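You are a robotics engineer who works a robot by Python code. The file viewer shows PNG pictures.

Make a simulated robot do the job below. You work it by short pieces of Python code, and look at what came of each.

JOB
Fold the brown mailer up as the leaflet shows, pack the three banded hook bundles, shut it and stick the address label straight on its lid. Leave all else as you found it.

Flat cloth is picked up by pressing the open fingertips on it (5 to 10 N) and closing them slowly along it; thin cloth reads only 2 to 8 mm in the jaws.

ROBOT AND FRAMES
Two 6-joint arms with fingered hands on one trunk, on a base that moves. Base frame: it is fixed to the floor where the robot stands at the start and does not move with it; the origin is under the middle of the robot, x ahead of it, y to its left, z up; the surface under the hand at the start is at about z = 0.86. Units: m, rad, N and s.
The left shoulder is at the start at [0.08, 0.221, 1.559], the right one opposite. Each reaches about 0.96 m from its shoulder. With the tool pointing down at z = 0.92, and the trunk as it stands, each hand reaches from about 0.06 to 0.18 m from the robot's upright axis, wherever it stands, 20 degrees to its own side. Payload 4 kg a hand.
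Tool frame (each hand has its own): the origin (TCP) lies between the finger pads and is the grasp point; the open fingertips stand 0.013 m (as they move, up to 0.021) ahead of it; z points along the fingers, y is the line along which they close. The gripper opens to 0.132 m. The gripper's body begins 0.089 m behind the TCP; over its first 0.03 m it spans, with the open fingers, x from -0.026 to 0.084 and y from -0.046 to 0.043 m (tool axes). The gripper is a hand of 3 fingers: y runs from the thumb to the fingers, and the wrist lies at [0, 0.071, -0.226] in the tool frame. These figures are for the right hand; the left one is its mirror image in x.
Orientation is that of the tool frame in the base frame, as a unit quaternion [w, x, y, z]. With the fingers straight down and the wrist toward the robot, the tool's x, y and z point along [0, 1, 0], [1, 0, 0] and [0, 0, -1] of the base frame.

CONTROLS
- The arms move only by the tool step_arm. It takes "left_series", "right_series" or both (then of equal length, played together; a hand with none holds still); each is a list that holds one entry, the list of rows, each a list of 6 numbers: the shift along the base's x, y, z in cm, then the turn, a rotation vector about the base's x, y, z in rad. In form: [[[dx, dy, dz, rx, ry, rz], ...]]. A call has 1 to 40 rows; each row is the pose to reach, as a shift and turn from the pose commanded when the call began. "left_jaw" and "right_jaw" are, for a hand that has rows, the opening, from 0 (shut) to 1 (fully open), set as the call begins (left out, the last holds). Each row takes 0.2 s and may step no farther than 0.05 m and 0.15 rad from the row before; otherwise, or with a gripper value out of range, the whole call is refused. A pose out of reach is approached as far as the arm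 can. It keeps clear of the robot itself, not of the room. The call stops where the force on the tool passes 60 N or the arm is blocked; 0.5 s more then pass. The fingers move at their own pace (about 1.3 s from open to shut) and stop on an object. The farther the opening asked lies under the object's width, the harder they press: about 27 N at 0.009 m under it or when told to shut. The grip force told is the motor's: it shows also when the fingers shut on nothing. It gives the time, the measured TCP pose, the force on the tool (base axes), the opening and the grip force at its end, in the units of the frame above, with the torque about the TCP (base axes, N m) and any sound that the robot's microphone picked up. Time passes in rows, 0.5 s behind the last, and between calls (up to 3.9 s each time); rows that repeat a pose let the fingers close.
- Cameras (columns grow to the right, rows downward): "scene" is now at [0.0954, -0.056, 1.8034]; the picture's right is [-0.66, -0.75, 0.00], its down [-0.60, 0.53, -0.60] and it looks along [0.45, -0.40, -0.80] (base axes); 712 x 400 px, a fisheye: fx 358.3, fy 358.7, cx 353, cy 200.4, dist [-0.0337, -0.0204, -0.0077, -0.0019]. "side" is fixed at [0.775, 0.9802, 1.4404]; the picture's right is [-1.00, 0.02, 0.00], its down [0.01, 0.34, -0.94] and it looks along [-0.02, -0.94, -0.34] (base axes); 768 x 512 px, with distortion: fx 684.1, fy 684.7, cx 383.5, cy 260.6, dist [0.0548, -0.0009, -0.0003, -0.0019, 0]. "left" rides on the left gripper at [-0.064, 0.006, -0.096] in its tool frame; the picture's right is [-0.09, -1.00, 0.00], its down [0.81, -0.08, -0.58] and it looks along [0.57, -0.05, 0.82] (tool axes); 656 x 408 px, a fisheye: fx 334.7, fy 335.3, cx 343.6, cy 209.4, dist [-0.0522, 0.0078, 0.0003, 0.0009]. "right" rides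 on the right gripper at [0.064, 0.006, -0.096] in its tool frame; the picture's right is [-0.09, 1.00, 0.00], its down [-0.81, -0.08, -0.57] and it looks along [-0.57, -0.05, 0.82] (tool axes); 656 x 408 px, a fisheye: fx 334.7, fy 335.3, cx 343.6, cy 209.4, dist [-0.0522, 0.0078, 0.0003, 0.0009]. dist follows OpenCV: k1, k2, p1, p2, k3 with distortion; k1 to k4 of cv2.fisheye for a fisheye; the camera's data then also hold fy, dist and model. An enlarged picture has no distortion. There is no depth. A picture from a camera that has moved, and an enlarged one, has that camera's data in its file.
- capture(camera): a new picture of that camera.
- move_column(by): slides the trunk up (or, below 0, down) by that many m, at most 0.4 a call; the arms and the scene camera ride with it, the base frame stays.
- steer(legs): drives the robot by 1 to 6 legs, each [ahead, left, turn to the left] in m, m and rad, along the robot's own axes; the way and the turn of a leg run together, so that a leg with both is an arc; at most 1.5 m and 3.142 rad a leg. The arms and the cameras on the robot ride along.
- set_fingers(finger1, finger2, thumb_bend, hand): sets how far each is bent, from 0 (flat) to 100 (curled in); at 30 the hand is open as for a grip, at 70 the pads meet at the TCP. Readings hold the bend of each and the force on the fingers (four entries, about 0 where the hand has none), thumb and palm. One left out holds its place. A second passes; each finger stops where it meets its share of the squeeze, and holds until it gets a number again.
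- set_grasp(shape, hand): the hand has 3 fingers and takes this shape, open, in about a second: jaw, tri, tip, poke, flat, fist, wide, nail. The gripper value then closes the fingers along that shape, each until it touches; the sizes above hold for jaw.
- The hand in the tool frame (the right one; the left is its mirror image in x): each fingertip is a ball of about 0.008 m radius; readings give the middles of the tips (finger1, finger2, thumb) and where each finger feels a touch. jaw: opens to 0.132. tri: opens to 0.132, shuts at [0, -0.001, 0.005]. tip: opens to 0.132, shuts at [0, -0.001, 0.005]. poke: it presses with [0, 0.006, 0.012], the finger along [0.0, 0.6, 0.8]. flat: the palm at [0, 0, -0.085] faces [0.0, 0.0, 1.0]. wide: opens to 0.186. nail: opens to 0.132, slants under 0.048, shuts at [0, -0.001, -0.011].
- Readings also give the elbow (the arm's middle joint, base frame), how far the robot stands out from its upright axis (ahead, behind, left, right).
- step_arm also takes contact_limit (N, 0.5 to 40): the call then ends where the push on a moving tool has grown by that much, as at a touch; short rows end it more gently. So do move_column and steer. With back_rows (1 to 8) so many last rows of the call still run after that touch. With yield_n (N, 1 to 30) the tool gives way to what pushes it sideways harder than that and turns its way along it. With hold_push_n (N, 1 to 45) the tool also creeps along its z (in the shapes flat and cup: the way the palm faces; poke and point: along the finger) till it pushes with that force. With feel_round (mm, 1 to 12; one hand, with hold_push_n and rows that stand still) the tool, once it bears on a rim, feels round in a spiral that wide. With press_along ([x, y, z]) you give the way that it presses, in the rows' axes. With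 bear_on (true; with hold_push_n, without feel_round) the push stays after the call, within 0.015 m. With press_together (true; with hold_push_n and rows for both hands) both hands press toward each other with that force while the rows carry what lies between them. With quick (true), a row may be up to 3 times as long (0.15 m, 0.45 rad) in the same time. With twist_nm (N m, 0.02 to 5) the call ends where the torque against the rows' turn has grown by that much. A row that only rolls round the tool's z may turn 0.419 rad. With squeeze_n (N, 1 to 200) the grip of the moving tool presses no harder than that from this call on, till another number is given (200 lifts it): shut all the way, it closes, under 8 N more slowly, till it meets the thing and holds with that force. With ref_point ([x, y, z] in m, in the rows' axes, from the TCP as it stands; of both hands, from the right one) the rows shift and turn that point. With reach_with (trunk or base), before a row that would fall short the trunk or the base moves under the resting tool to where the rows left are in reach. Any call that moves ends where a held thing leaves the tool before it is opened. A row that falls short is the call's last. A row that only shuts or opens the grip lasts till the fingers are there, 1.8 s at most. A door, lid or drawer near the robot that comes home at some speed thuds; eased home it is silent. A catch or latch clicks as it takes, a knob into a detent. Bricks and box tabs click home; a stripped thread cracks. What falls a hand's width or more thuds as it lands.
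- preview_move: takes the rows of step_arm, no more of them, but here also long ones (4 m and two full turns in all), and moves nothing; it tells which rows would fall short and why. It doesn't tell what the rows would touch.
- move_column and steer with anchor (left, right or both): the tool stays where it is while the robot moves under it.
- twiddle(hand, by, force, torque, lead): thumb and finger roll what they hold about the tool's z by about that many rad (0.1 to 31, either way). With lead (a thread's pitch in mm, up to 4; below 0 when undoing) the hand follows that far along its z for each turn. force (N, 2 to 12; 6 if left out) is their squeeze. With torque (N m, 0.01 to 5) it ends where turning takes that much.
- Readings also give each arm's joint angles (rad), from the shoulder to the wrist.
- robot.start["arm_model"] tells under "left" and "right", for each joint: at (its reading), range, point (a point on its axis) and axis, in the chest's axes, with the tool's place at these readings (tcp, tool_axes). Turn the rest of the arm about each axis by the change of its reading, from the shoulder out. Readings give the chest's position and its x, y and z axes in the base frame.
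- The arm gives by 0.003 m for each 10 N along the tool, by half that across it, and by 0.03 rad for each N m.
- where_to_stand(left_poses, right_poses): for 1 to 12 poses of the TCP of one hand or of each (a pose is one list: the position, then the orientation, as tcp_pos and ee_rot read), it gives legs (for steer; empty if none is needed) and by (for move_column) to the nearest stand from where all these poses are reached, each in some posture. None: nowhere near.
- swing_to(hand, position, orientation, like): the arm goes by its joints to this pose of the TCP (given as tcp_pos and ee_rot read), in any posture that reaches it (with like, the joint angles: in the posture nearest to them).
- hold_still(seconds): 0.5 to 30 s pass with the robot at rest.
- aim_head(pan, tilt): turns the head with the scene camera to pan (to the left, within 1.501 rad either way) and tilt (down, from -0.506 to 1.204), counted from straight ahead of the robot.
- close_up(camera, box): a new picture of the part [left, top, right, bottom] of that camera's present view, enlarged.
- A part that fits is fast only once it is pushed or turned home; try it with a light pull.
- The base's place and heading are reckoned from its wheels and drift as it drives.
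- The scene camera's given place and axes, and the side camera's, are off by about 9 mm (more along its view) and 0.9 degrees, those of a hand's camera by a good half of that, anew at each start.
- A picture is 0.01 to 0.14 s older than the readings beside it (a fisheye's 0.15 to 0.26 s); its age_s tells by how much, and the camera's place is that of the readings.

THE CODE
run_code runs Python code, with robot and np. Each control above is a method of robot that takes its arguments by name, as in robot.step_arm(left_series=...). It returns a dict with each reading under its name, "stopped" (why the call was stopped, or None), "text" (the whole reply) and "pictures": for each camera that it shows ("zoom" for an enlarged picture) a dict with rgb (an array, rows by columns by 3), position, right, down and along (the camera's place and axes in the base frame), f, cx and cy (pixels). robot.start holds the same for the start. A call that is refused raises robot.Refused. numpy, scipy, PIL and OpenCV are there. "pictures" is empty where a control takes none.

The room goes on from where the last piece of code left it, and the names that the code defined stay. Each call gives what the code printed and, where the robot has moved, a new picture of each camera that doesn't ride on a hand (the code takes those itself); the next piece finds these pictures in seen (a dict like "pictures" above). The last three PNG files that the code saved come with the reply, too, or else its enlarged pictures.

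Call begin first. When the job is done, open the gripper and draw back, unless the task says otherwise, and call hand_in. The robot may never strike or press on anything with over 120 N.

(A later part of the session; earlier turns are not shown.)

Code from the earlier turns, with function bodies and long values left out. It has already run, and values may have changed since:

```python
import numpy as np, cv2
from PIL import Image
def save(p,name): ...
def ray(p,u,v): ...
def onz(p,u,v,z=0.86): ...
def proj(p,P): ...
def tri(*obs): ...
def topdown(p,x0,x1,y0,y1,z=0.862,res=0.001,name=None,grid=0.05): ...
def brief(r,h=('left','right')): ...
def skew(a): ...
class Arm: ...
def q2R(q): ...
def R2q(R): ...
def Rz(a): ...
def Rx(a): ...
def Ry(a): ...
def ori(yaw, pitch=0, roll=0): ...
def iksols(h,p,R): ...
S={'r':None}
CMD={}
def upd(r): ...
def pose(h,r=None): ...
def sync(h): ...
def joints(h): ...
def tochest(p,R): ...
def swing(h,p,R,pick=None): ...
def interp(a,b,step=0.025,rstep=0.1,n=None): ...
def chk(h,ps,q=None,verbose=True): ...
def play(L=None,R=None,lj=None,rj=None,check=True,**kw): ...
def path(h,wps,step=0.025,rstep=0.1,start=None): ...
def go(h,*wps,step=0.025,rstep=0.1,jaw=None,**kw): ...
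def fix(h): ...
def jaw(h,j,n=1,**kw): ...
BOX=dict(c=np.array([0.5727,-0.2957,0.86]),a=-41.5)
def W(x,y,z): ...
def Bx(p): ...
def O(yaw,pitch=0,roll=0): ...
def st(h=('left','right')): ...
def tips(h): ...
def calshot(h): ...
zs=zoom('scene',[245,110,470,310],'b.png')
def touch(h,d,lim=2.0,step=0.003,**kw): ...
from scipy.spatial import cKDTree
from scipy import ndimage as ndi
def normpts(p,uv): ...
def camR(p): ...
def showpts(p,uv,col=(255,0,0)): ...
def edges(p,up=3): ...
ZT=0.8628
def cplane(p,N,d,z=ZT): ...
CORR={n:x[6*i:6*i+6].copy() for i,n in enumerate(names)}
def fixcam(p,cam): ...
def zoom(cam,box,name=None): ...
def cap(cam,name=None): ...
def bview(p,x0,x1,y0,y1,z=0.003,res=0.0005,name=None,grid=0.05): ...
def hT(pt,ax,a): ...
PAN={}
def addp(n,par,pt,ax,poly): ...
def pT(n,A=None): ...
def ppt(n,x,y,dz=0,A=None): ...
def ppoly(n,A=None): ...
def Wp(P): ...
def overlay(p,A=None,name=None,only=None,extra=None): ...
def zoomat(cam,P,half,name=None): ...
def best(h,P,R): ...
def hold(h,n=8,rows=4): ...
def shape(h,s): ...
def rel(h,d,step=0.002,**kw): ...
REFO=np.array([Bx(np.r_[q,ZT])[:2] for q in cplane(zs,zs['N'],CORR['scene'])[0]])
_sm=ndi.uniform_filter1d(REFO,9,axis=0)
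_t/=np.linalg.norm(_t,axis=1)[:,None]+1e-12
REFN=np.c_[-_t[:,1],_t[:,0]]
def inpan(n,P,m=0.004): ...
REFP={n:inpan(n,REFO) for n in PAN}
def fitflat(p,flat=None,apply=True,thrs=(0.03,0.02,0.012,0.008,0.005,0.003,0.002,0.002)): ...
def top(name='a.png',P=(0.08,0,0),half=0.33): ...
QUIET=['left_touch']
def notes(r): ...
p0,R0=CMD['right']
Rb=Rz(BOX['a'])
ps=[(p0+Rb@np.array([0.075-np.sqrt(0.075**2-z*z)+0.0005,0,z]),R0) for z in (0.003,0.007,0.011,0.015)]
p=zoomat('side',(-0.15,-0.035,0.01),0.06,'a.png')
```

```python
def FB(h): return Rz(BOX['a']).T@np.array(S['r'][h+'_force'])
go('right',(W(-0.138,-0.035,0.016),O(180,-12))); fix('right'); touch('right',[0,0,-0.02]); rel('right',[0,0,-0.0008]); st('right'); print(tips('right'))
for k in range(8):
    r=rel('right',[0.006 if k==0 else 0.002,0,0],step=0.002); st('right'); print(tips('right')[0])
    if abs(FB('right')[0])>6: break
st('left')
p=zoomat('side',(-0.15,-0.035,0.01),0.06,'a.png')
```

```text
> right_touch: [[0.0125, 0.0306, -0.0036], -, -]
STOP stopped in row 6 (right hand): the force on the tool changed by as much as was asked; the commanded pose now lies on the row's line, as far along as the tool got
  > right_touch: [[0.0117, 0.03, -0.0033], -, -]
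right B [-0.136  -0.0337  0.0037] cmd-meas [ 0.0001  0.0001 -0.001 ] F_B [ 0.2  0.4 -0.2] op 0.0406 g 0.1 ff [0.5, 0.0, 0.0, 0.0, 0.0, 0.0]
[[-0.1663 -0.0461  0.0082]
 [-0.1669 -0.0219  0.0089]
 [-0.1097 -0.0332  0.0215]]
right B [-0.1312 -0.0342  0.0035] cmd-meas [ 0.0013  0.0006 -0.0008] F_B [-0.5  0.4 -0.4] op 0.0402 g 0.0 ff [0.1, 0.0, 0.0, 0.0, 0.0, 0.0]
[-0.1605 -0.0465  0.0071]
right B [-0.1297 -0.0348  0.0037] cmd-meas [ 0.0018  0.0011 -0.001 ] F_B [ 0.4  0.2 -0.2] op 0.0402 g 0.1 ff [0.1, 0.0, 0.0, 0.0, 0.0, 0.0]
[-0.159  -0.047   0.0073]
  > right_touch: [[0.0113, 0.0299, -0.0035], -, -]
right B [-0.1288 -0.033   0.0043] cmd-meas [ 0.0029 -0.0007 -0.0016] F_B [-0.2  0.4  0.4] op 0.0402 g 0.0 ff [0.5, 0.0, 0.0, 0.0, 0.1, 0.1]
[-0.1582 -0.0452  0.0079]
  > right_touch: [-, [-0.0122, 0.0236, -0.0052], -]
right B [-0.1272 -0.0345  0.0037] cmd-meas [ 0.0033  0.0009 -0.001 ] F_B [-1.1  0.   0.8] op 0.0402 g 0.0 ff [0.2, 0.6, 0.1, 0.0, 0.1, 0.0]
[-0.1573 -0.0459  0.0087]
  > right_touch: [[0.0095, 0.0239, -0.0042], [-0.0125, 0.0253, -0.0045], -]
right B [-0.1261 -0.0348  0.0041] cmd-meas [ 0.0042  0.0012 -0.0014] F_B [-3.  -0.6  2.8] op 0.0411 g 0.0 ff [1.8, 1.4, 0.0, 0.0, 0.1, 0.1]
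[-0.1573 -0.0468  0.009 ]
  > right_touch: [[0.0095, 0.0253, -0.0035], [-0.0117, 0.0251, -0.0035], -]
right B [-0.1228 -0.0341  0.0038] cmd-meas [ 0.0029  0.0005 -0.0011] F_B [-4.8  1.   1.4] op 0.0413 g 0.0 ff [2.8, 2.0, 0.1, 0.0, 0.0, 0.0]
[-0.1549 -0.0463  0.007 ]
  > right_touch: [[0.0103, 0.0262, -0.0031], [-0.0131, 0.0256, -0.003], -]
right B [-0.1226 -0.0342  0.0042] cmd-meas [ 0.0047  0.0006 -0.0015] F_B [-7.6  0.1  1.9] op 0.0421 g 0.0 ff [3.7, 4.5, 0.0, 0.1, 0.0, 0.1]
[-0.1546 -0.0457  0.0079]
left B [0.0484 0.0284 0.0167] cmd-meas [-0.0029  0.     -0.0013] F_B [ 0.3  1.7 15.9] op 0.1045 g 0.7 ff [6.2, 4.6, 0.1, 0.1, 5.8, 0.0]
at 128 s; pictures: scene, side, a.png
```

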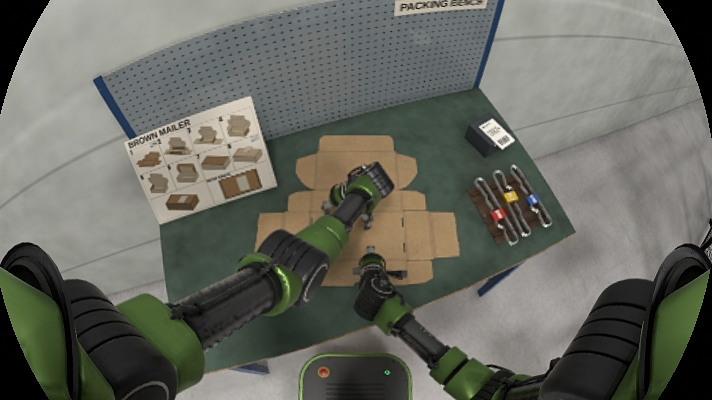

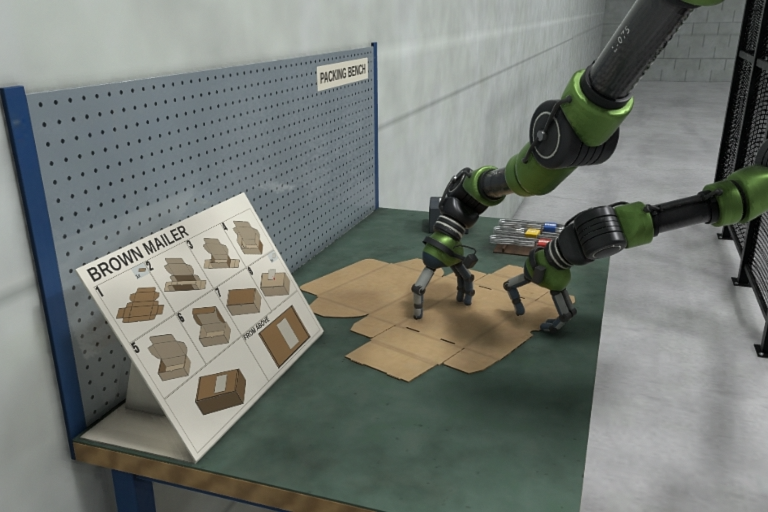

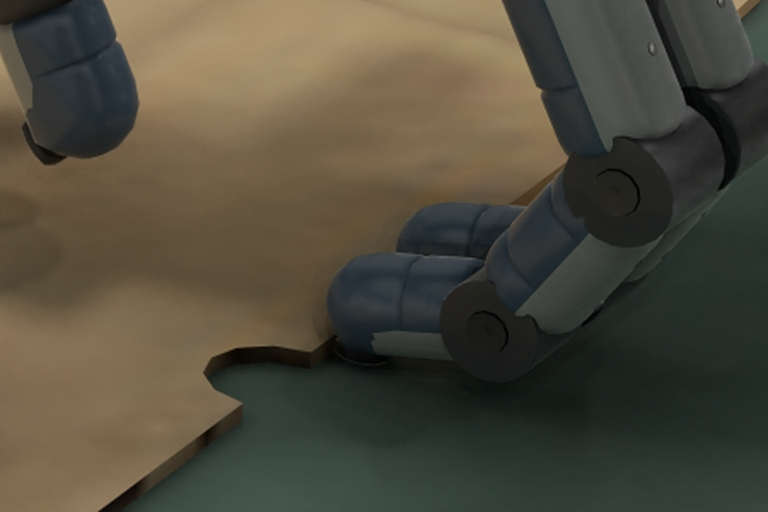

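```python
ims=[]
for k in range(3):
    r=rel('right',[0.0007,0,0.003],step=0.004); st('right'); print(tips('right')[0])
    ims.append(zoomat('side',(-0.15,-0.035,0.01),0.06)['rgb'])
    if abs(FB('right')[0])<1.5: break
Image.fromarray(np.vstack(ims).astype(np.uint8)).save('a.png'); st('left')
```

```text
> right_touch: [[0.0105, 0.0243, -0.0033], [-0.013, 0.0253, -0.0031], -]
right B [-0.1224 -0.0346  0.0042] cmd-meas [0.0052 0.001  0.0015] F_B [-7.7 -0.7 -1.2] op 0.0409 g 0.1 ff [3.8, 4.1, 0.0, 0.0, 0.1, 0.0]
[-0.1531 -0.0464  0.0076]
  > right_touch: [[0.0095, 0.025, -0.0023], [-0.0129, 0.0247, -0.0023], -]
right B [-0.1222 -0.0356  0.0076] cmd-meas [0.0057 0.002  0.0011] F_B [-8.5 -2.1 -1.6] op 0.0405 g 0.2 ff [3.7, 4.8, 0.1, 0.0, 0.0, 0.0]
[-0.1529 -0.0473  0.0108]
  > right_touch: [[0.0095, 0.0247, -0.0018], [-0.0132, 0.025, -0.002], -]
right B [-0.1221 -0.0358  0.0101] cmd-meas [0.0063 0.0021 0.0016] F_B [-9.7 -2.  -1.5] op 0.0405 g 0.1 ff [4.0, 5.0, 0.0, 0.0, 0.1, 0.1]
[-0.1528 -0.0475  0.0133]
left B [0.049  0.0286 0.0164] cmd-meas [-0.0036 -0.0002 -0.001 ] F_B [ 2.3  0.8 17.3] op 0.1048 g 0.3 ff [6.1, 4.4, 0.1, 0.1, 5.7, 0.0]
at 130 s; pictures: scene, side, a.png
```

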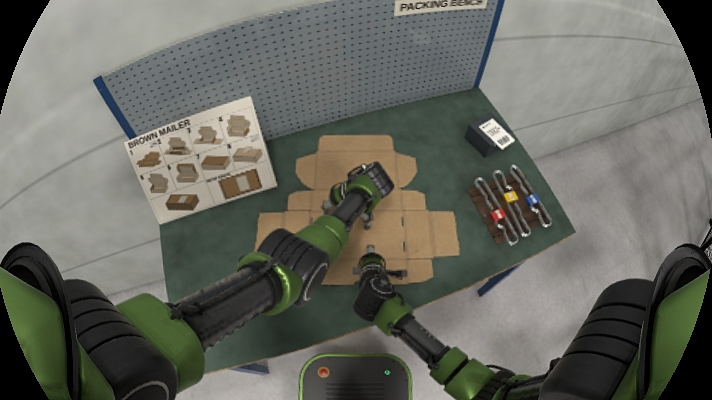

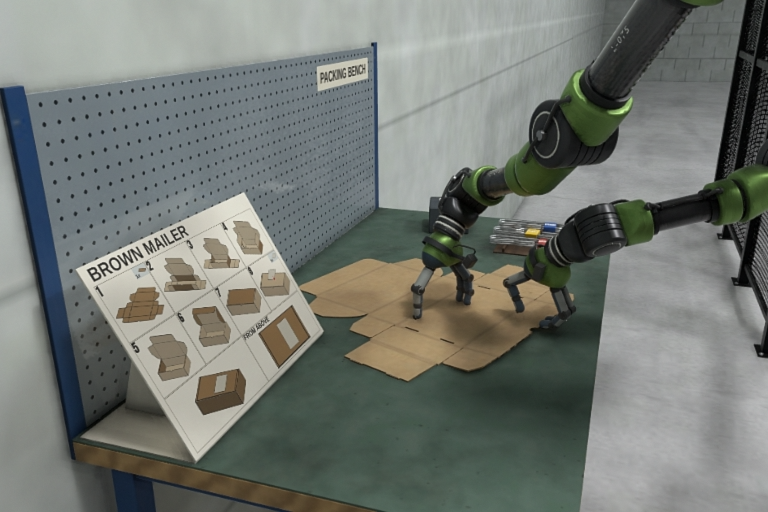

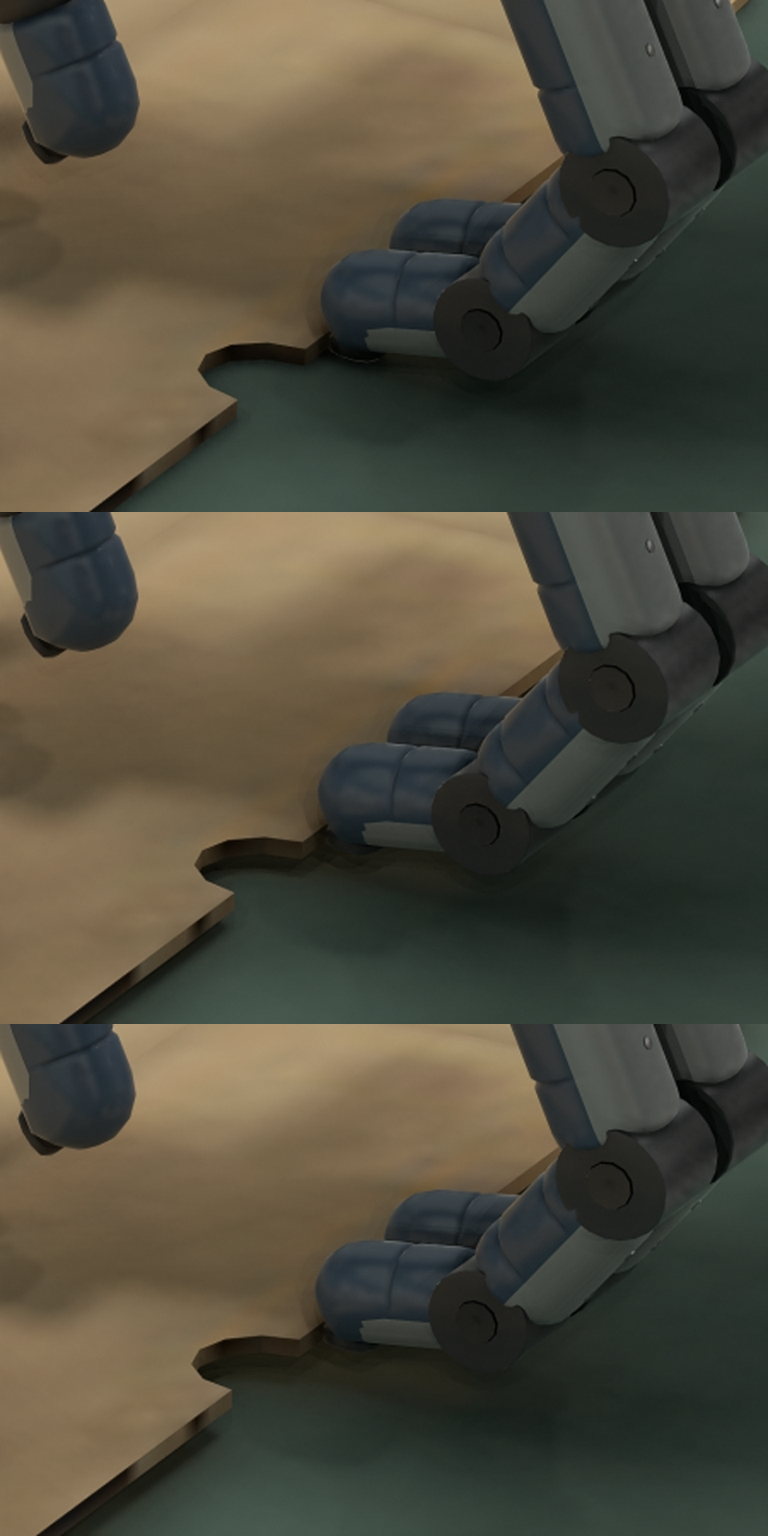

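```python
p0,R0=CMD['right']; Rb=Rz(BOX['a'])
def e_(a,r): a=np.radians(a); return np.array([-r*np.cos(a),0,r*np.sin(a)])
ps=[(p0+Rb@(e_(a,r)-e_(5,0.069)),R0) for a,r in zip(np.linspace(8,25,6),np.linspace(0.069,0.070,6))]
play(R=ps); st(); print(tips('right'))
p1=zoomat('side',(-0.13,-0.035,0.03),0.08)
if abs(FB('right')[0])>2:
    ps=[(p0+Rb@(e_(a,r)-e_(5,0.069)),R0) for a,r in zip(np.linspace(28,45,6),np.linspace(0.070,0.072,6))]
    play(R=ps); st(); print(tips('right'))
p2=zoomat('side',(-0.13,-0.035,0.03),0.08)
Image.fromarray(np.vstack([p1['rgb'],p2['rgb']]).astype(np.uint8)).save('a.png')
```

```text
left B [0.0496 0.0287 0.0164] cmd-meas [-0.0041 -0.0002 -0.001 ] F_B [ 2.6  0.5 15.6] op 0.1048 g 0.5 ff [5.5, 4.9, 0.0, 0.0, 5.0, 0.1]
right B [-0.1132 -0.0346  0.0351] cmd-meas [0.0027 0.001  0.0002] F_B [-0.4 -0.1  0.3] op 0.0398 g 0.0 ff [0.1, 0.0, 0.0, 0.1, 0.1, 0.0]
[[-0.1426 -0.0463  0.0402]
 [-0.143  -0.0225  0.0401]
 [-0.087  -0.034   0.053 ]]
at 131 s; pictures: scene, side, a.png
```

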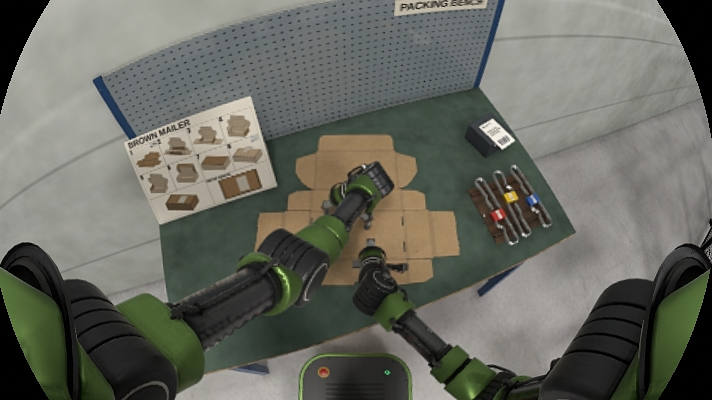

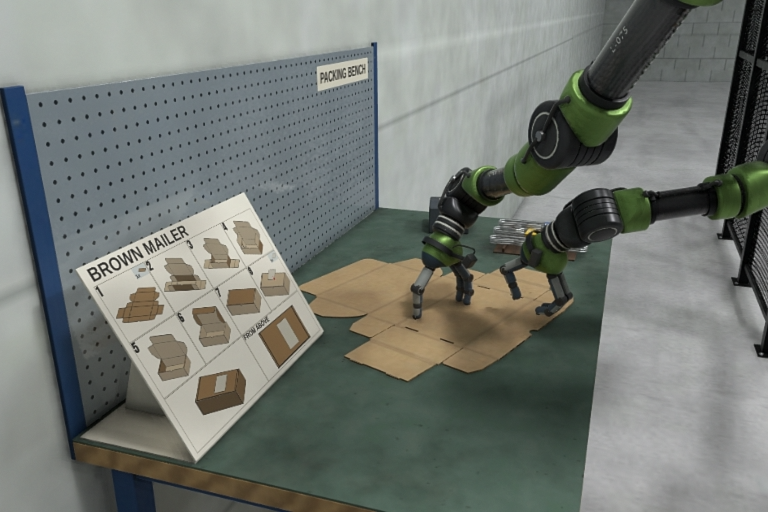

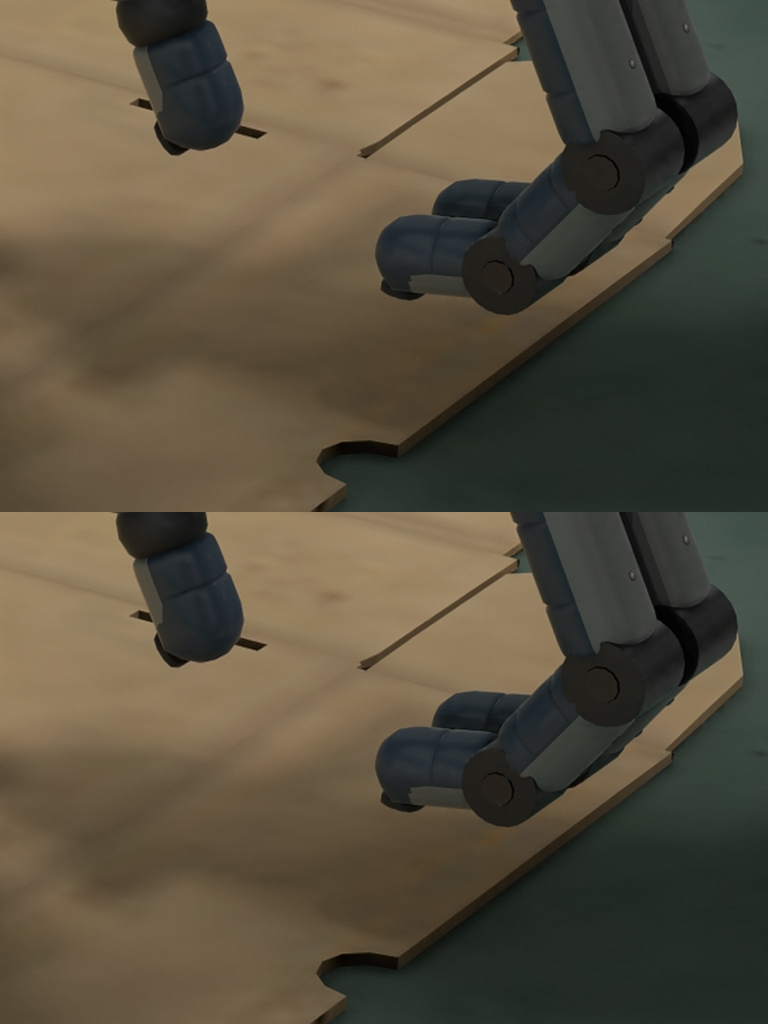

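```python
go('right',(W(-0.145,-0.035,0.035),O(180,-12)))
p=top(); fitflat(p,[n for n in PAN if n not in('F','eFL','eFR')],thrs=(0.01,0.006,0.004,0.003,0.002,0.002))
go('right',(W(-0.139,-0.035,0.014),O(180,-12))); fix('right'); touch('right',[0,0,-0.02]); rel('right',[0,0,-0.0005]); st('right'); print(tips('right'))
for k in range(8):
    r=rel('right',[0.005 if k==0 else 0.002,0,0],step=0.002); st('right'); print(tips('right')[0])
    if abs(FB('right')[0])>5: break
st('left')
p=zoomat('side',(-0.15,-0.035,0.01),0.06,'a.png')
```

```text
fit: shift [ 0.0049 -0.0004] turn 0.68 inliers 0.86 rms 0.0002
  > right_touch: [[0.012, 0.0308, -0.0036], -, -]
STOP stopped in row 6 (right hand): the force on the tool changed by as much as was asked; the commanded pose now lies on the row's line, as far along as the tool got
  > right_touch: [[0.013, 0.0299, -0.0026], -, -]
right B [-0.1382 -0.0371  0.0038] cmd-meas [ 0.0002  0.0002 -0.0006] F_B [-0.2  0.1  1. ] op 0.0405 g 0.0 ff [0.6, 0.0, 0.0, 0.1, 0.1, 0.0]
[[-0.1675 -0.0491  0.0089]
 [-0.168  -0.0257  0.0083]
 [-0.1121 -0.0364  0.0217]]
  > right_touch: [[0.0124, 0.03, -0.0027], -, -]
right B [-0.1344 -0.0365  0.004 ] cmd-meas [ 0.0014 -0.0004 -0.0008] F_B [ 0.  -0.4  0.2] op 0.0405 g 0.0 ff [0.6, 0.0, 0.1, 0.0, 0.1, 0.0]
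[-0.1637 -0.0485  0.0091]
  > right_touch: [[0.0122, 0.0301, -0.0035], -, -]
right B [-0.1323 -0.0369  0.0038] cmd-meas [ 0.0013  0.     -0.0006] F_B [-0.6  0.4  0.4] op 0.0405 g 0.1 ff [0.8, 0.1, 0.0, 0.0, 0.0, 0.1]
[-0.1616 -0.0489  0.0089]
  > right_touch: [[0.0123, 0.03, -0.0032], -, -]
right B [-0.1282 -0.036   0.0032] cmd-meas [-0.0008 -0.0009  0.    ] F_B [-0.2 -0.2  1.5] op 0.0405 g 0.1 ff [1.0, 0.0, 0.0, 0.1, 0.1, 0.0]
[-0.1575 -0.048   0.0083]
  > right_touch: [[0.0114, 0.0303, -0.0029], -, -]
right B [-0.1272 -0.0366  0.0037] cmd-meas [ 0.0002 -0.0003 -0.0005] F_B [-0.8 -0.5  1.1] op 0.0405 g 0.1 ff [1.0, 0.0, 0.0, 0.0, 0.0, 0.0]
[-0.1565 -0.0486  0.0088]
  > right_touch: [[0.0124, 0.0243, -0.0046], -, -]
right B [-0.1274 -0.0359  0.0031] cmd-meas [ 0.0024 -0.001   0.0001] F_B [-1.4  0.5  1.5] op 0.0409 g 0.1 ff [0.9, 0.2, 0.1, 0.0, 0.1, 0.0]
[-0.1574 -0.0482  0.0082]
  > right_touch: [[0.0115, 0.0251, -0.0036], [-0.0101, 0.025, -0.0034], -]
right B [-0.1258 -0.0356  0.0049] cmd-meas [ 0.0028 -0.0013 -0.0017] F_B [-3.3  1.4  1.3] op 0.0414 g 0.1 ff [2.4, 1.2, 0.1, 0.0, 0.0, 0.0]
[-0.1579 -0.0474  0.0088]
  > right_touch: [[0.0123, 0.0256, -0.0037], [-0.0111, 0.0266, -0.0033], -]
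right B [-0.1256 -0.0363  0.0045] cmd-meas [ 0.0046 -0.0006 -0.0013] F_B [-7.8  1.7  4.4] op 0.0419 g 0.1 ff [4.5, 4.5, 0.0, 0.0, 0.0, 0.0]
[-0.1577 -0.048   0.0085]
left B [0.0448 0.0283 0.0164] cmd-meas [-0.0039 -0.     -0.001 ] F_B [ 4.3  0.8 16.3] op 0.1048 g 0.3 ff [6.6, 4.3, 0.0, 0.0, 5.5, 0.1]
at 140 s; pictures: scene, side, a.png
```

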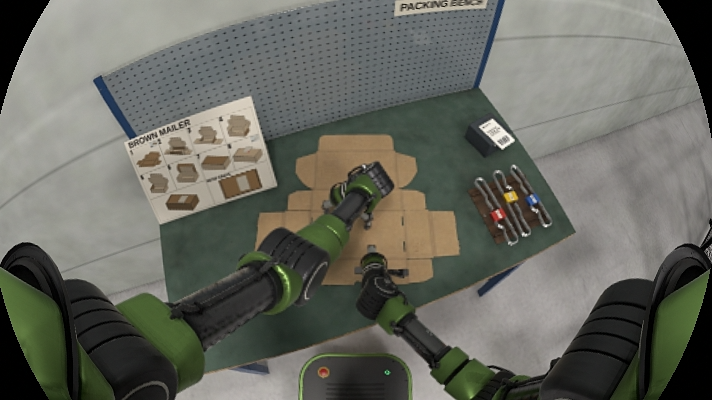

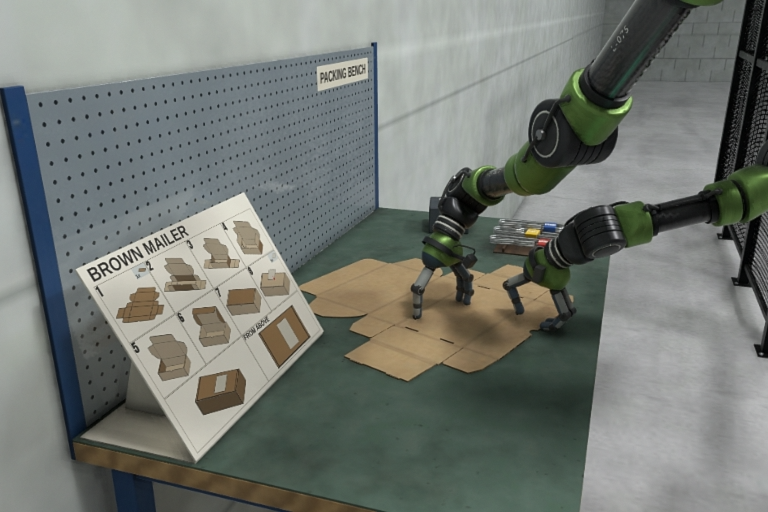

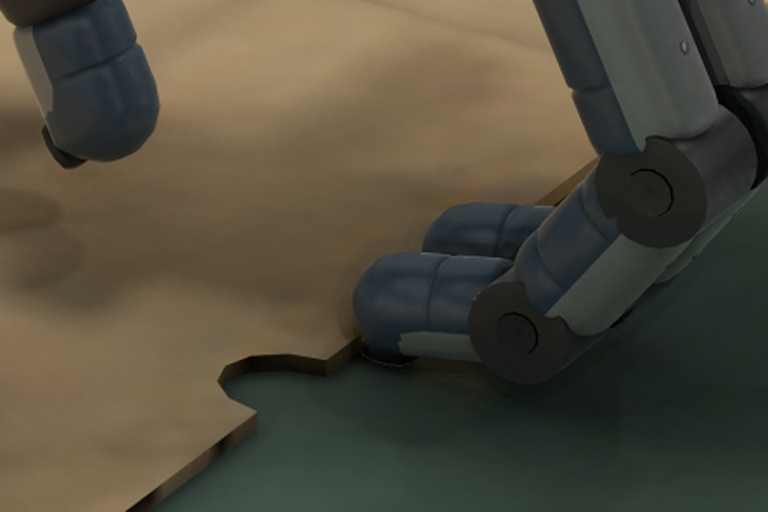

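```python
rel('right',[-0.012,0,0.002],step=0.006); go('right',(W(-0.145,-0.04,0.05),O(180,-8)))
shape('right','jaw'); jaw('right',0.7); print(S['r']['right_fingertips'])
def ftip(h,which='f'):
    t=np.array(S['r'][h+'_fingertips']); return (t[0]+t[1])/2 if which=='f' else t[2]
def at(tl,P,R): return (W(*P)-R@tl,R)     # pose that puts tool point tl at box point P
TL=ftip('right')
go('right',at(TL,(-0.168,-0.04,0.02),O(180,-6))); fix('right'); touch('right',[0,0,-0.02]); rel('right',[0,0,0.0003]); st('right'); print(tips('right'))
for k in range(8):
    r=rel('right',[0.007 if k==0 else 0.002,0,0],step=0.002); st('right'); print(tips('right')[0])
    if abs(FB('right')[0])>5: break
p=zoomat('side',(-0.15,-0.035,0.02),0.08,'a.png')
def cmdtip(h,tl): p,R=CMD[h]; return Bx(p+R@tl)
c0=cmdtip('right',TL); print(c0)
ps=[at(TL,c0+np.array([-0.001*t,0,0.002*t+0.0005]),O(180,-6-32*t)) for t in np.linspace(0.1,1,10)]
print(chk('right',ps))
```

```text
[[0.0125, 0.0542, 0.0061], [-0.0109, 0.0529, 0.0061], [0.0004, -0.0545, 0.0047]]
  > right_touch: [[0.0118, 0.0571, 0.0136], -, -]
STOP stopped in row 6 (right hand): the force on the tool changed by as much as was asked; the commanded pose now lies on the row's line, as far along as the tool got
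right B [-0.1148 -0.0405  0.0219] cmd-meas [-0.     -0.0011 -0.0018] F_B [-0.6  0.1  0.4] op 0.0902 g 0.1 ff [0.0, 0.1, 0.0, 0.0, 0.0, 0.0]
[[-0.168  -0.0521  0.0115]
 [-0.1688 -0.0283  0.011 ]
 [-0.0592 -0.0411  0.0239]]
right B [-0.1074 -0.0411  0.0194] cmd-meas [-0.0005 -0.0004  0.0007] F_B [-0.3  0.2  0.4] op 0.0911 g 0.0 ff [0.1, 0.0, 0.1, 0.0, 0.0, 0.0]
[-0.1617 -0.0526  0.0095]
right B [-0.1058 -0.0423  0.0193] cmd-meas [-0.0001  0.0007  0.0008] F_B [0.1 0.6 0.1] op 0.0911 g 0.1 ff [0.0, 0.0, 0.0, 0.0, 0.1, 0.0]
[-0.1601 -0.0539  0.0094]
  > right_touch: [-, [-0.0114, 0.0578, 0.0134], -]
right B [-0.1028 -0.041   0.0204] cmd-meas [-0.001  -0.0006 -0.0003] F_B [-0.8 -1.1  0.9] op 0.0911 g 0.0 ff [0.0, 0.6, 0.0, 0.1, 0.0, 0.1]
[-0.1571 -0.0526  0.0105]
  > right_touch: [-, [-0.0118, 0.0508, 0.012], -]
right B [-0.1017 -0.0418  0.0201] cmd-meas [-0.0001  0.0002  0.    ] F_B [-0.6  0.5  0.2] op 0.0908 g 0.1 ff [0.1, 0.4, 0.0, 0.1, 0.0, 0.0]
[-0.156  -0.0534  0.0102]
  > right_touch: [[0.0116, 0.0534, 0.0117], [-0.012, 0.0531, 0.0121], -]
right B [-0.1002 -0.0406  0.0209] cmd-meas [ 0.0004 -0.0009 -0.0008] F_B [-0.5 -0.2  2.1] op 0.0925 g 0.0 ff [0.9, 1.0, 0.1, 0.0, 0.0, 0.0]
[-0.1545 -0.0522  0.0111]
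  > right_touch: [[0.012, 0.0543, 0.013], [-0.0121, 0.0539, 0.0129], -]
right B [-0.0975 -0.0415  0.0223] cmd-meas [-0.0003 -0.     -0.0022] F_B [-1.  -0.1  3.3] op 0.0912 g 0.0 ff [0.8, 1.9, 0.1, 0.1, 0.0, 0.0]
[-0.151  -0.0531  0.012 ]
  > right_touch: [[0.0109, 0.0556, 0.0141], [-0.012, 0.0558, 0.0121], -]
right B [-0.0962 -0.0407  0.0211] cmd-meas [ 0.0004 -0.0008 -0.001 ] F_B [-0.5 -1.3  1.2] op 0.0904 g 0.1 ff [1.5, 1.7, 0.0, 0.0, 0.0, 0.1]
[-0.1497 -0.0524  0.0109]
  > right_touch: [[0.0113, 0.057, 0.0129], [-0.0118, 0.0585, 0.0133], -]
right B [-0.0959 -0.0403  0.021 ] cmd-meas [ 0.0021 -0.0012 -0.0009] F_B [-2.8  0.3  2.8] op 0.0923 g 0.0 ff [3.1, 2.8, 0.0, 0.1, 0.1, 0.1]
[-0.1509 -0.0529  0.0105]
[-0.1465 -0.0423  0.0086]
(True, array([-0.875 , -0.3277,  1.5595, -1.5898, -0.8356, -1.3024]), np.float64(0.7852551326649895))
at 155 s; pictures: scene, side, a.png
```

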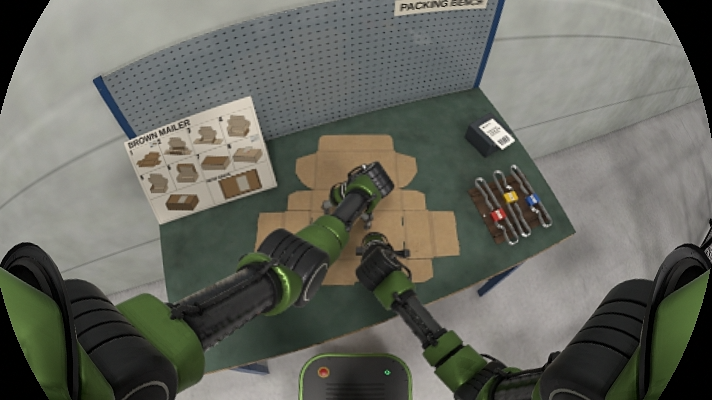

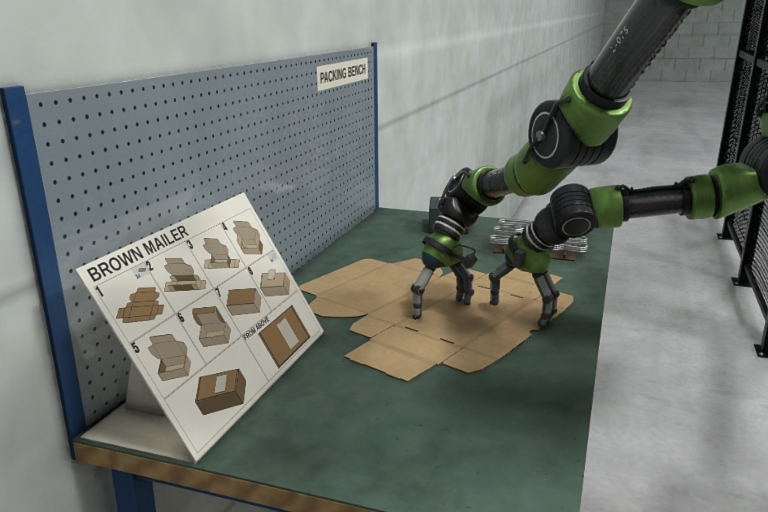

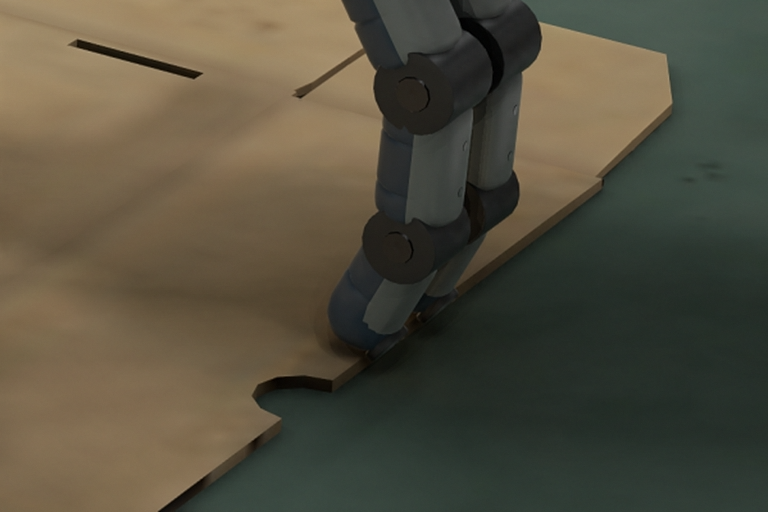

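```python
rel('right',[-0.008,0,0.02],step=0.01); rel('right',[-0.02,-0.035,0.01],step=0.02); jaw('right',1.0); TL=ftip('right'); print(TL)
go('right',at(TL,(-0.168,-0.075,0.02),O(180,-5))); fix('right'); touch('right',[0,0,-0.02]); st('right'); print(tips('right'))
rel('right',[0,0,0.0078-tips('right')[:2,2].min()]); st('right'); print(tips('right'))
for k in range(8):
    r=rel('right',[0.007 if k==0 else 0.002,0,0],step=0.002); st('right'); print(tips('right')[0])
    if abs(FB('right')[0])>5 or tips('right')[0,2]>0.0105: break
p=zoomat('side',(-0.15,-0.075,0.02),0.06,'a.png')
```

```text
[-0.0003  0.0741  0.0049]
  > right_touch: [[0.011, 0.0747, 0.0135], [-0.0126, 0.0754, 0.0118], -]
STOP stopped in row 6 (right hand): the force on the tool changed by as much as was asked; the commanded pose now lies on the row's line, as far along as the tool got
right B [-0.0949 -0.0769  0.018 ] cmd-meas [0. 0. 0.] F_B [-0.7 -0.2  1.1] op 0.1314 g 0.1 ff [0.6, 0.7, 0.1, 0.1, 0.0, 0.1]
[[-0.1691 -0.0894  0.0078]
 [-0.1677 -0.065   0.0066]
 [-0.0204 -0.0766  0.0209]]
  > right_touch: [[0.0103, 0.0739, 0.0127], [-0.0124, 0.0745, 0.0136], -]
right B [-0.0956 -0.076   0.0189] cmd-meas [ 0.0007 -0.0008  0.0003] F_B [-0.4 -0.9  1.4] op 0.1314 g 0.0 ff [0.3, 0.9, 0.0, 0.1, 0.0, 0.0]
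[[-0.1696 -0.0883  0.0076]
 [-0.1689 -0.0641  0.0073]
 [-0.0211 -0.0756  0.0218]]
  > right_touch: [-, [-0.0126, 0.0752, 0.0137], -]
right B [-0.0883 -0.0764  0.0194] cmd-meas [ 0.0004 -0.0005 -0.0002] F_B [-0.3 -0.4  0.5] op 0.1314 g 0.0 ff [0.2, 0.3, 0.0, 0.0, 0.0, 0.0]
[-0.1623 -0.0886  0.0081]
  > right_touch: [[0.0108, 0.0752, 0.0135], [-0.0125, 0.0743, 0.0113], -]
right B [-0.0855 -0.0772  0.0199] cmd-meas [-0.0004  0.0003 -0.0007] F_B [0.4 0.2 1.3] op 0.1311 g 0.0 ff [0.3, 0.3, 0.1, 0.1, 0.1, 0.0]
[-0.1595 -0.0894  0.0086]
  > right_touch: [[0.0111, 0.069, 0.0085], [-0.0121, 0.07, 0.0103], -]
right B [-0.0835 -0.0783  0.0194] cmd-meas [-0.0004  0.0014 -0.0002] F_B [-1.1 -0.3  0.9] op 0.1311 g 0.0 ff [0.7, 0.5, 0.1, 0.0, 0.1, 0.0]
[-0.1578 -0.0905  0.0083]
  > right_touch: [[0.0112, 0.0709, 0.011], [-0.0121, 0.071, 0.0095], -]
right B [-0.0815 -0.0779  0.0202] cmd-meas [-0.0004  0.001  -0.001 ] F_B [-2.2 -0.5  1.4] op 0.1316 g 0.1 ff [1.2, 1.2, 0.1, 0.1, 0.1, 0.0]
[-0.1558 -0.0901  0.0091]
  > right_touch: [[0.0108, 0.0744, 0.0122], [-0.0119, 0.0742, 0.0118], -]
right B [-0.0792 -0.0766  0.0209] cmd-meas [-0.0007 -0.0002 -0.0017] F_B [-2.2  0.6  2.8] op 0.1316 g 0.0 ff [1.8, 2.0, 0.1, 0.0, 0.0, 0.0]
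[-0.1523 -0.0892  0.0106]
at 166 s; pictures: scene, side, a.png
```

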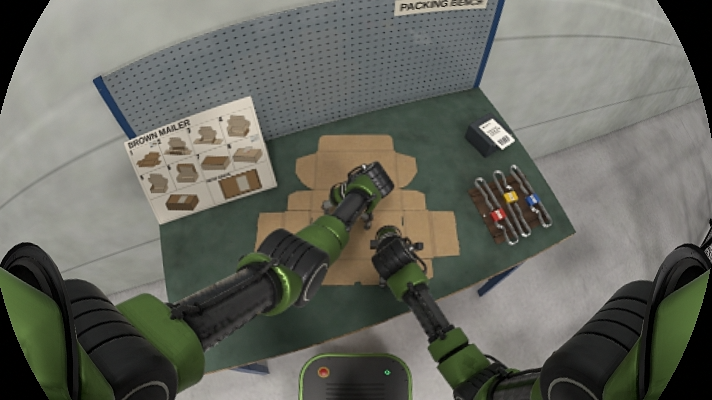

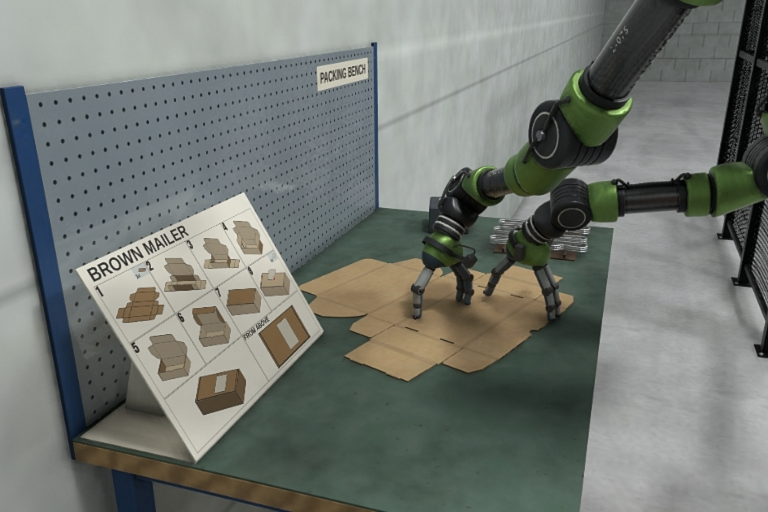

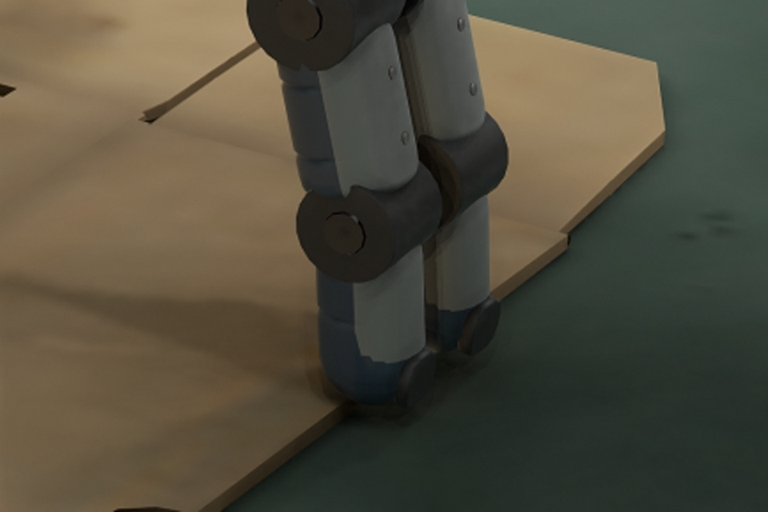

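```python
rel('right',[-0.008,0,0.02],step=0.01); rel('right',[-0.03,0.0,0.02],step=0.02); shape('right','nail'); jaw('right',0.31); TL=ftip('right'); print(TL)
hold('left',28,rows=6); st('left')
go('right',at(TL,(-0.168,-0.03,0.02),O(180,-14))); fix('right'); touch('right',[0,0,-0.02]); rel('right',[0,0,-0.0012]); st('right'); print(tips('right'))
for k in range(12):
    r=rel('right',[0.008 if k==0 else 0.002,0,0],step=0.002); st('right'); print(tips('right')[0])
    if abs(FB('right')[0])>11 or tips('right')[0,2]>0.0112: break
st('left')
p=zoomat('side',(-0.15,-0.03,0.01),0.04,'a.png')
```

```text
[-0.0004  0.029  -0.0107]
left B [0.0447 0.0279 0.0161] cmd-meas [0. 0. 0.] F_B [-1.6  3.1 27.4] op 0.1043 g 0.6 ff [8.9, 8.5, 0.1, 0.0, 10.1, 0.0]
STOP stopped in row 7 (right hand): the force on the tool changed by as much as was asked; the commanded pose now lies on the row's line, as far along as the tool got
  > right_touch: [[0.0107, 0.0303, -0.0036], [-0.0117, 0.0299, -0.0033], -]
right B [-0.1364 -0.0297  0.0045] cmd-meas [ 0.0001  0.0001 -0.0011] F_B [ 0.3 -0.1  1.7] op 0.0414 g 0.0 ff [1.1, 0.5, 0.1, 0.0, 0.0, 0.1]
[[-0.1657 -0.0418  0.0082]
 [-0.166  -0.0169  0.0081]
 [-0.1099 -0.0293  0.0234]]
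  > right_touch: [[0.0113, 0.0299, -0.0032], [-0.011, 0.0296, -0.0031], -]
right B [-0.1272 -0.0301  0.0034] cmd-meas [-0.0012  0.0004  0.    ] F_B [-1.3  0.6  2. ] op 0.0414 g 0.0 ff [1.2, 1.8, 0.0, 0.0, 0.0, 0.0]
[-0.1564 -0.0422  0.0071]
  > right_touch: [[0.0123, 0.0288, -0.0046], [-0.0126, 0.0288, -0.0041], -]
right B [-0.1272 -0.0313  0.0047] cmd-meas [ 0.0008  0.0016 -0.0013] F_B [-2.2 -0.4  4.1] op 0.0419 g 0.0 ff [2.6, 2.4, 0.0, 0.1, 0.1, 0.0]
[-0.1579 -0.0435  0.0081]
  > right_touch: [[0.0122, 0.0279, -0.0041], [-0.0119, 0.0286, -0.004], -]
right B [-0.1265 -0.0303  0.0039] cmd-meas [ 0.0021  0.0006 -0.0005] F_B [-4.6  1.8  5.8] op 0.0423 g 0.1 ff [3.1, 4.2, 0.1, 0.0, 0.1, 0.0]
[-0.1579 -0.0423  0.0075]
  > right_touch: [[0.0126, 0.0272, -0.0041], [-0.0114, 0.028, -0.0045], -]
right B [-0.1258 -0.0303  0.0041] cmd-meas [ 0.0035  0.0006 -0.0007] F_B [-8.3 -0.8  7.1] op 0.0428 g 0.0 ff [4.9, 6.4, 0.0, 0.0, 0.1, 0.0]
[-0.1571 -0.0422  0.0066]
  > right_touch: [[0.0129, 0.0279, -0.0029], [-0.0116, 0.0271, -0.0031], -]
right B [-0.1254 -0.0312  0.0068] cmd-meas [ 0.005   0.0015 -0.0034] F_B [-14.2   1.    7.1] op 0.0429 g 0.1 ff [8.5, 8.4, 0.1, 0.0, 0.0, 0.0]
[-0.1576 -0.0441  0.0097]
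left B [0.0444 0.027  0.0152] cmd-meas [0.0003 0.0009 0.0009] F_B [ 2.5  2.5 26.9] op 0.1039 g 0.3 ff [10.1, 7.5, 0.0, 0.0, 9.8, 0.1]
at 182 s; pictures: scene, side, a.png
```

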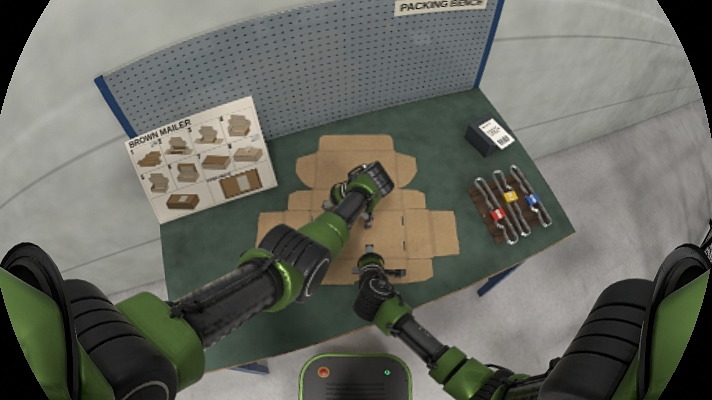

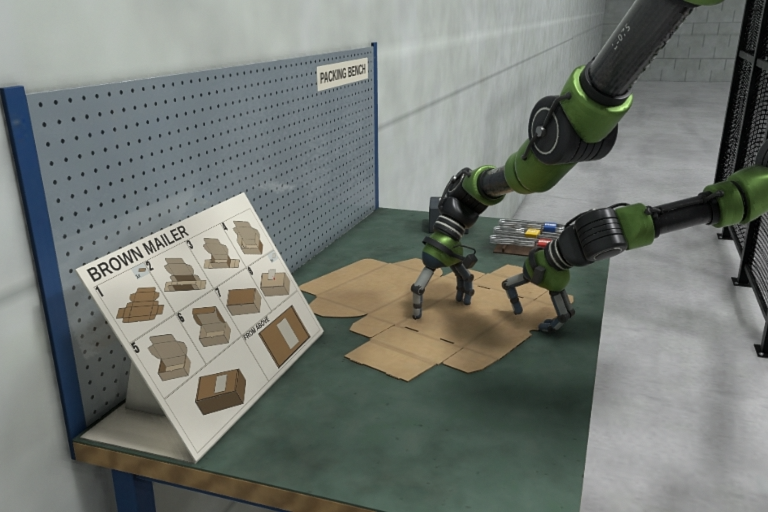

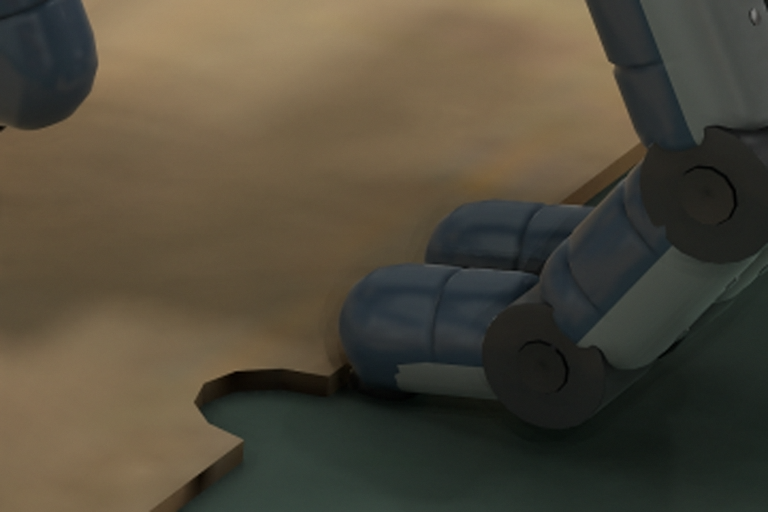

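```python
c0=cmdtip('right',TL); print(c0); R0=O(180,-14); rr=0.075-0.0075; r0=rr
c0[2]=0.0083
prev=0; ims=[]
for a in (4,9,15,22,30):
    ps=[at(TL,c0+e_(b,rr)-e_(0,r0),R0) for b in np.linspace(prev,a,3)[1:]]; prev=a
    play(R=ps); F=FB('right'); fr=F@e_(a,1); ft=F@np.array([np.sin(np.radians(a)),0,np.cos(np.radians(a))])
    print(a,'radial %.1f tangential %.1f'%(fr,ft),tips('right')[0])
    ims.append(zoomat('side',(-0.145,-0.03,0.02),0.06)['rgb'])
    if fr<3: break
    rr+=np.clip((fr-14)*0.0004,-0.002,0.002)
Image.fromarray(np.vstack(ims[-3:]).astype(np.uint8)).save('a.png'); st()
```

```text
[-0.151  -0.0294  0.0069]
  > right_touch: [[0.0086, 0.0254, -0.0021], [-0.0123, 0.0252, -0.0025], -]
4 radial 11.7 tangential -1.3 [-0.1554 -0.0438  0.0101]
  > right_touch: [[0.009, 0.0251, -0.0037], [-0.014, 0.0248, -0.0026], -]
9 radial 12.9 tangential -3.1 [-0.1563 -0.0451  0.0179]
  > right_touch: [[0.0076, 0.0249, -0.0033], [-0.0151, 0.0253, -0.0028], -]
15 radial 13.7 tangential -4.6 [-0.1534 -0.0457  0.0237]
  > right_touch: [[0.008, 0.0239, -0.0033], [-0.0145, 0.0251, -0.0022], -]
22 radial 14.9 tangential -5.5 [-0.1509 -0.0445  0.0307]
  > right_touch: [[0.0083, 0.0236, -0.0023], [-0.0142, 0.0243, -0.0029], -]
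30 radial 15.0 tangential -6.4 [-0.1465 -0.0469  0.0407]
left B [0.0471 0.0274 0.0162] cmd-meas [-0.0024  0.0006 -0.0001] F_B [ 5.8  2.5 28.1] op 0.1038 g 0.7 ff [10.8, 7.3, 0.1, 0.1, 9.8, 0.0]
right B [-0.1166 -0.0348  0.0364] cmd-meas [0.0062 0.005  0.0017] F_B [-16.2  -2.7   2. ] op 0.0416 g 0.1 ff [7.3, 8.3, 0.0, 0.1, 0.0, 0.0]
at 186 s; pictures: scene, side, a.png
```

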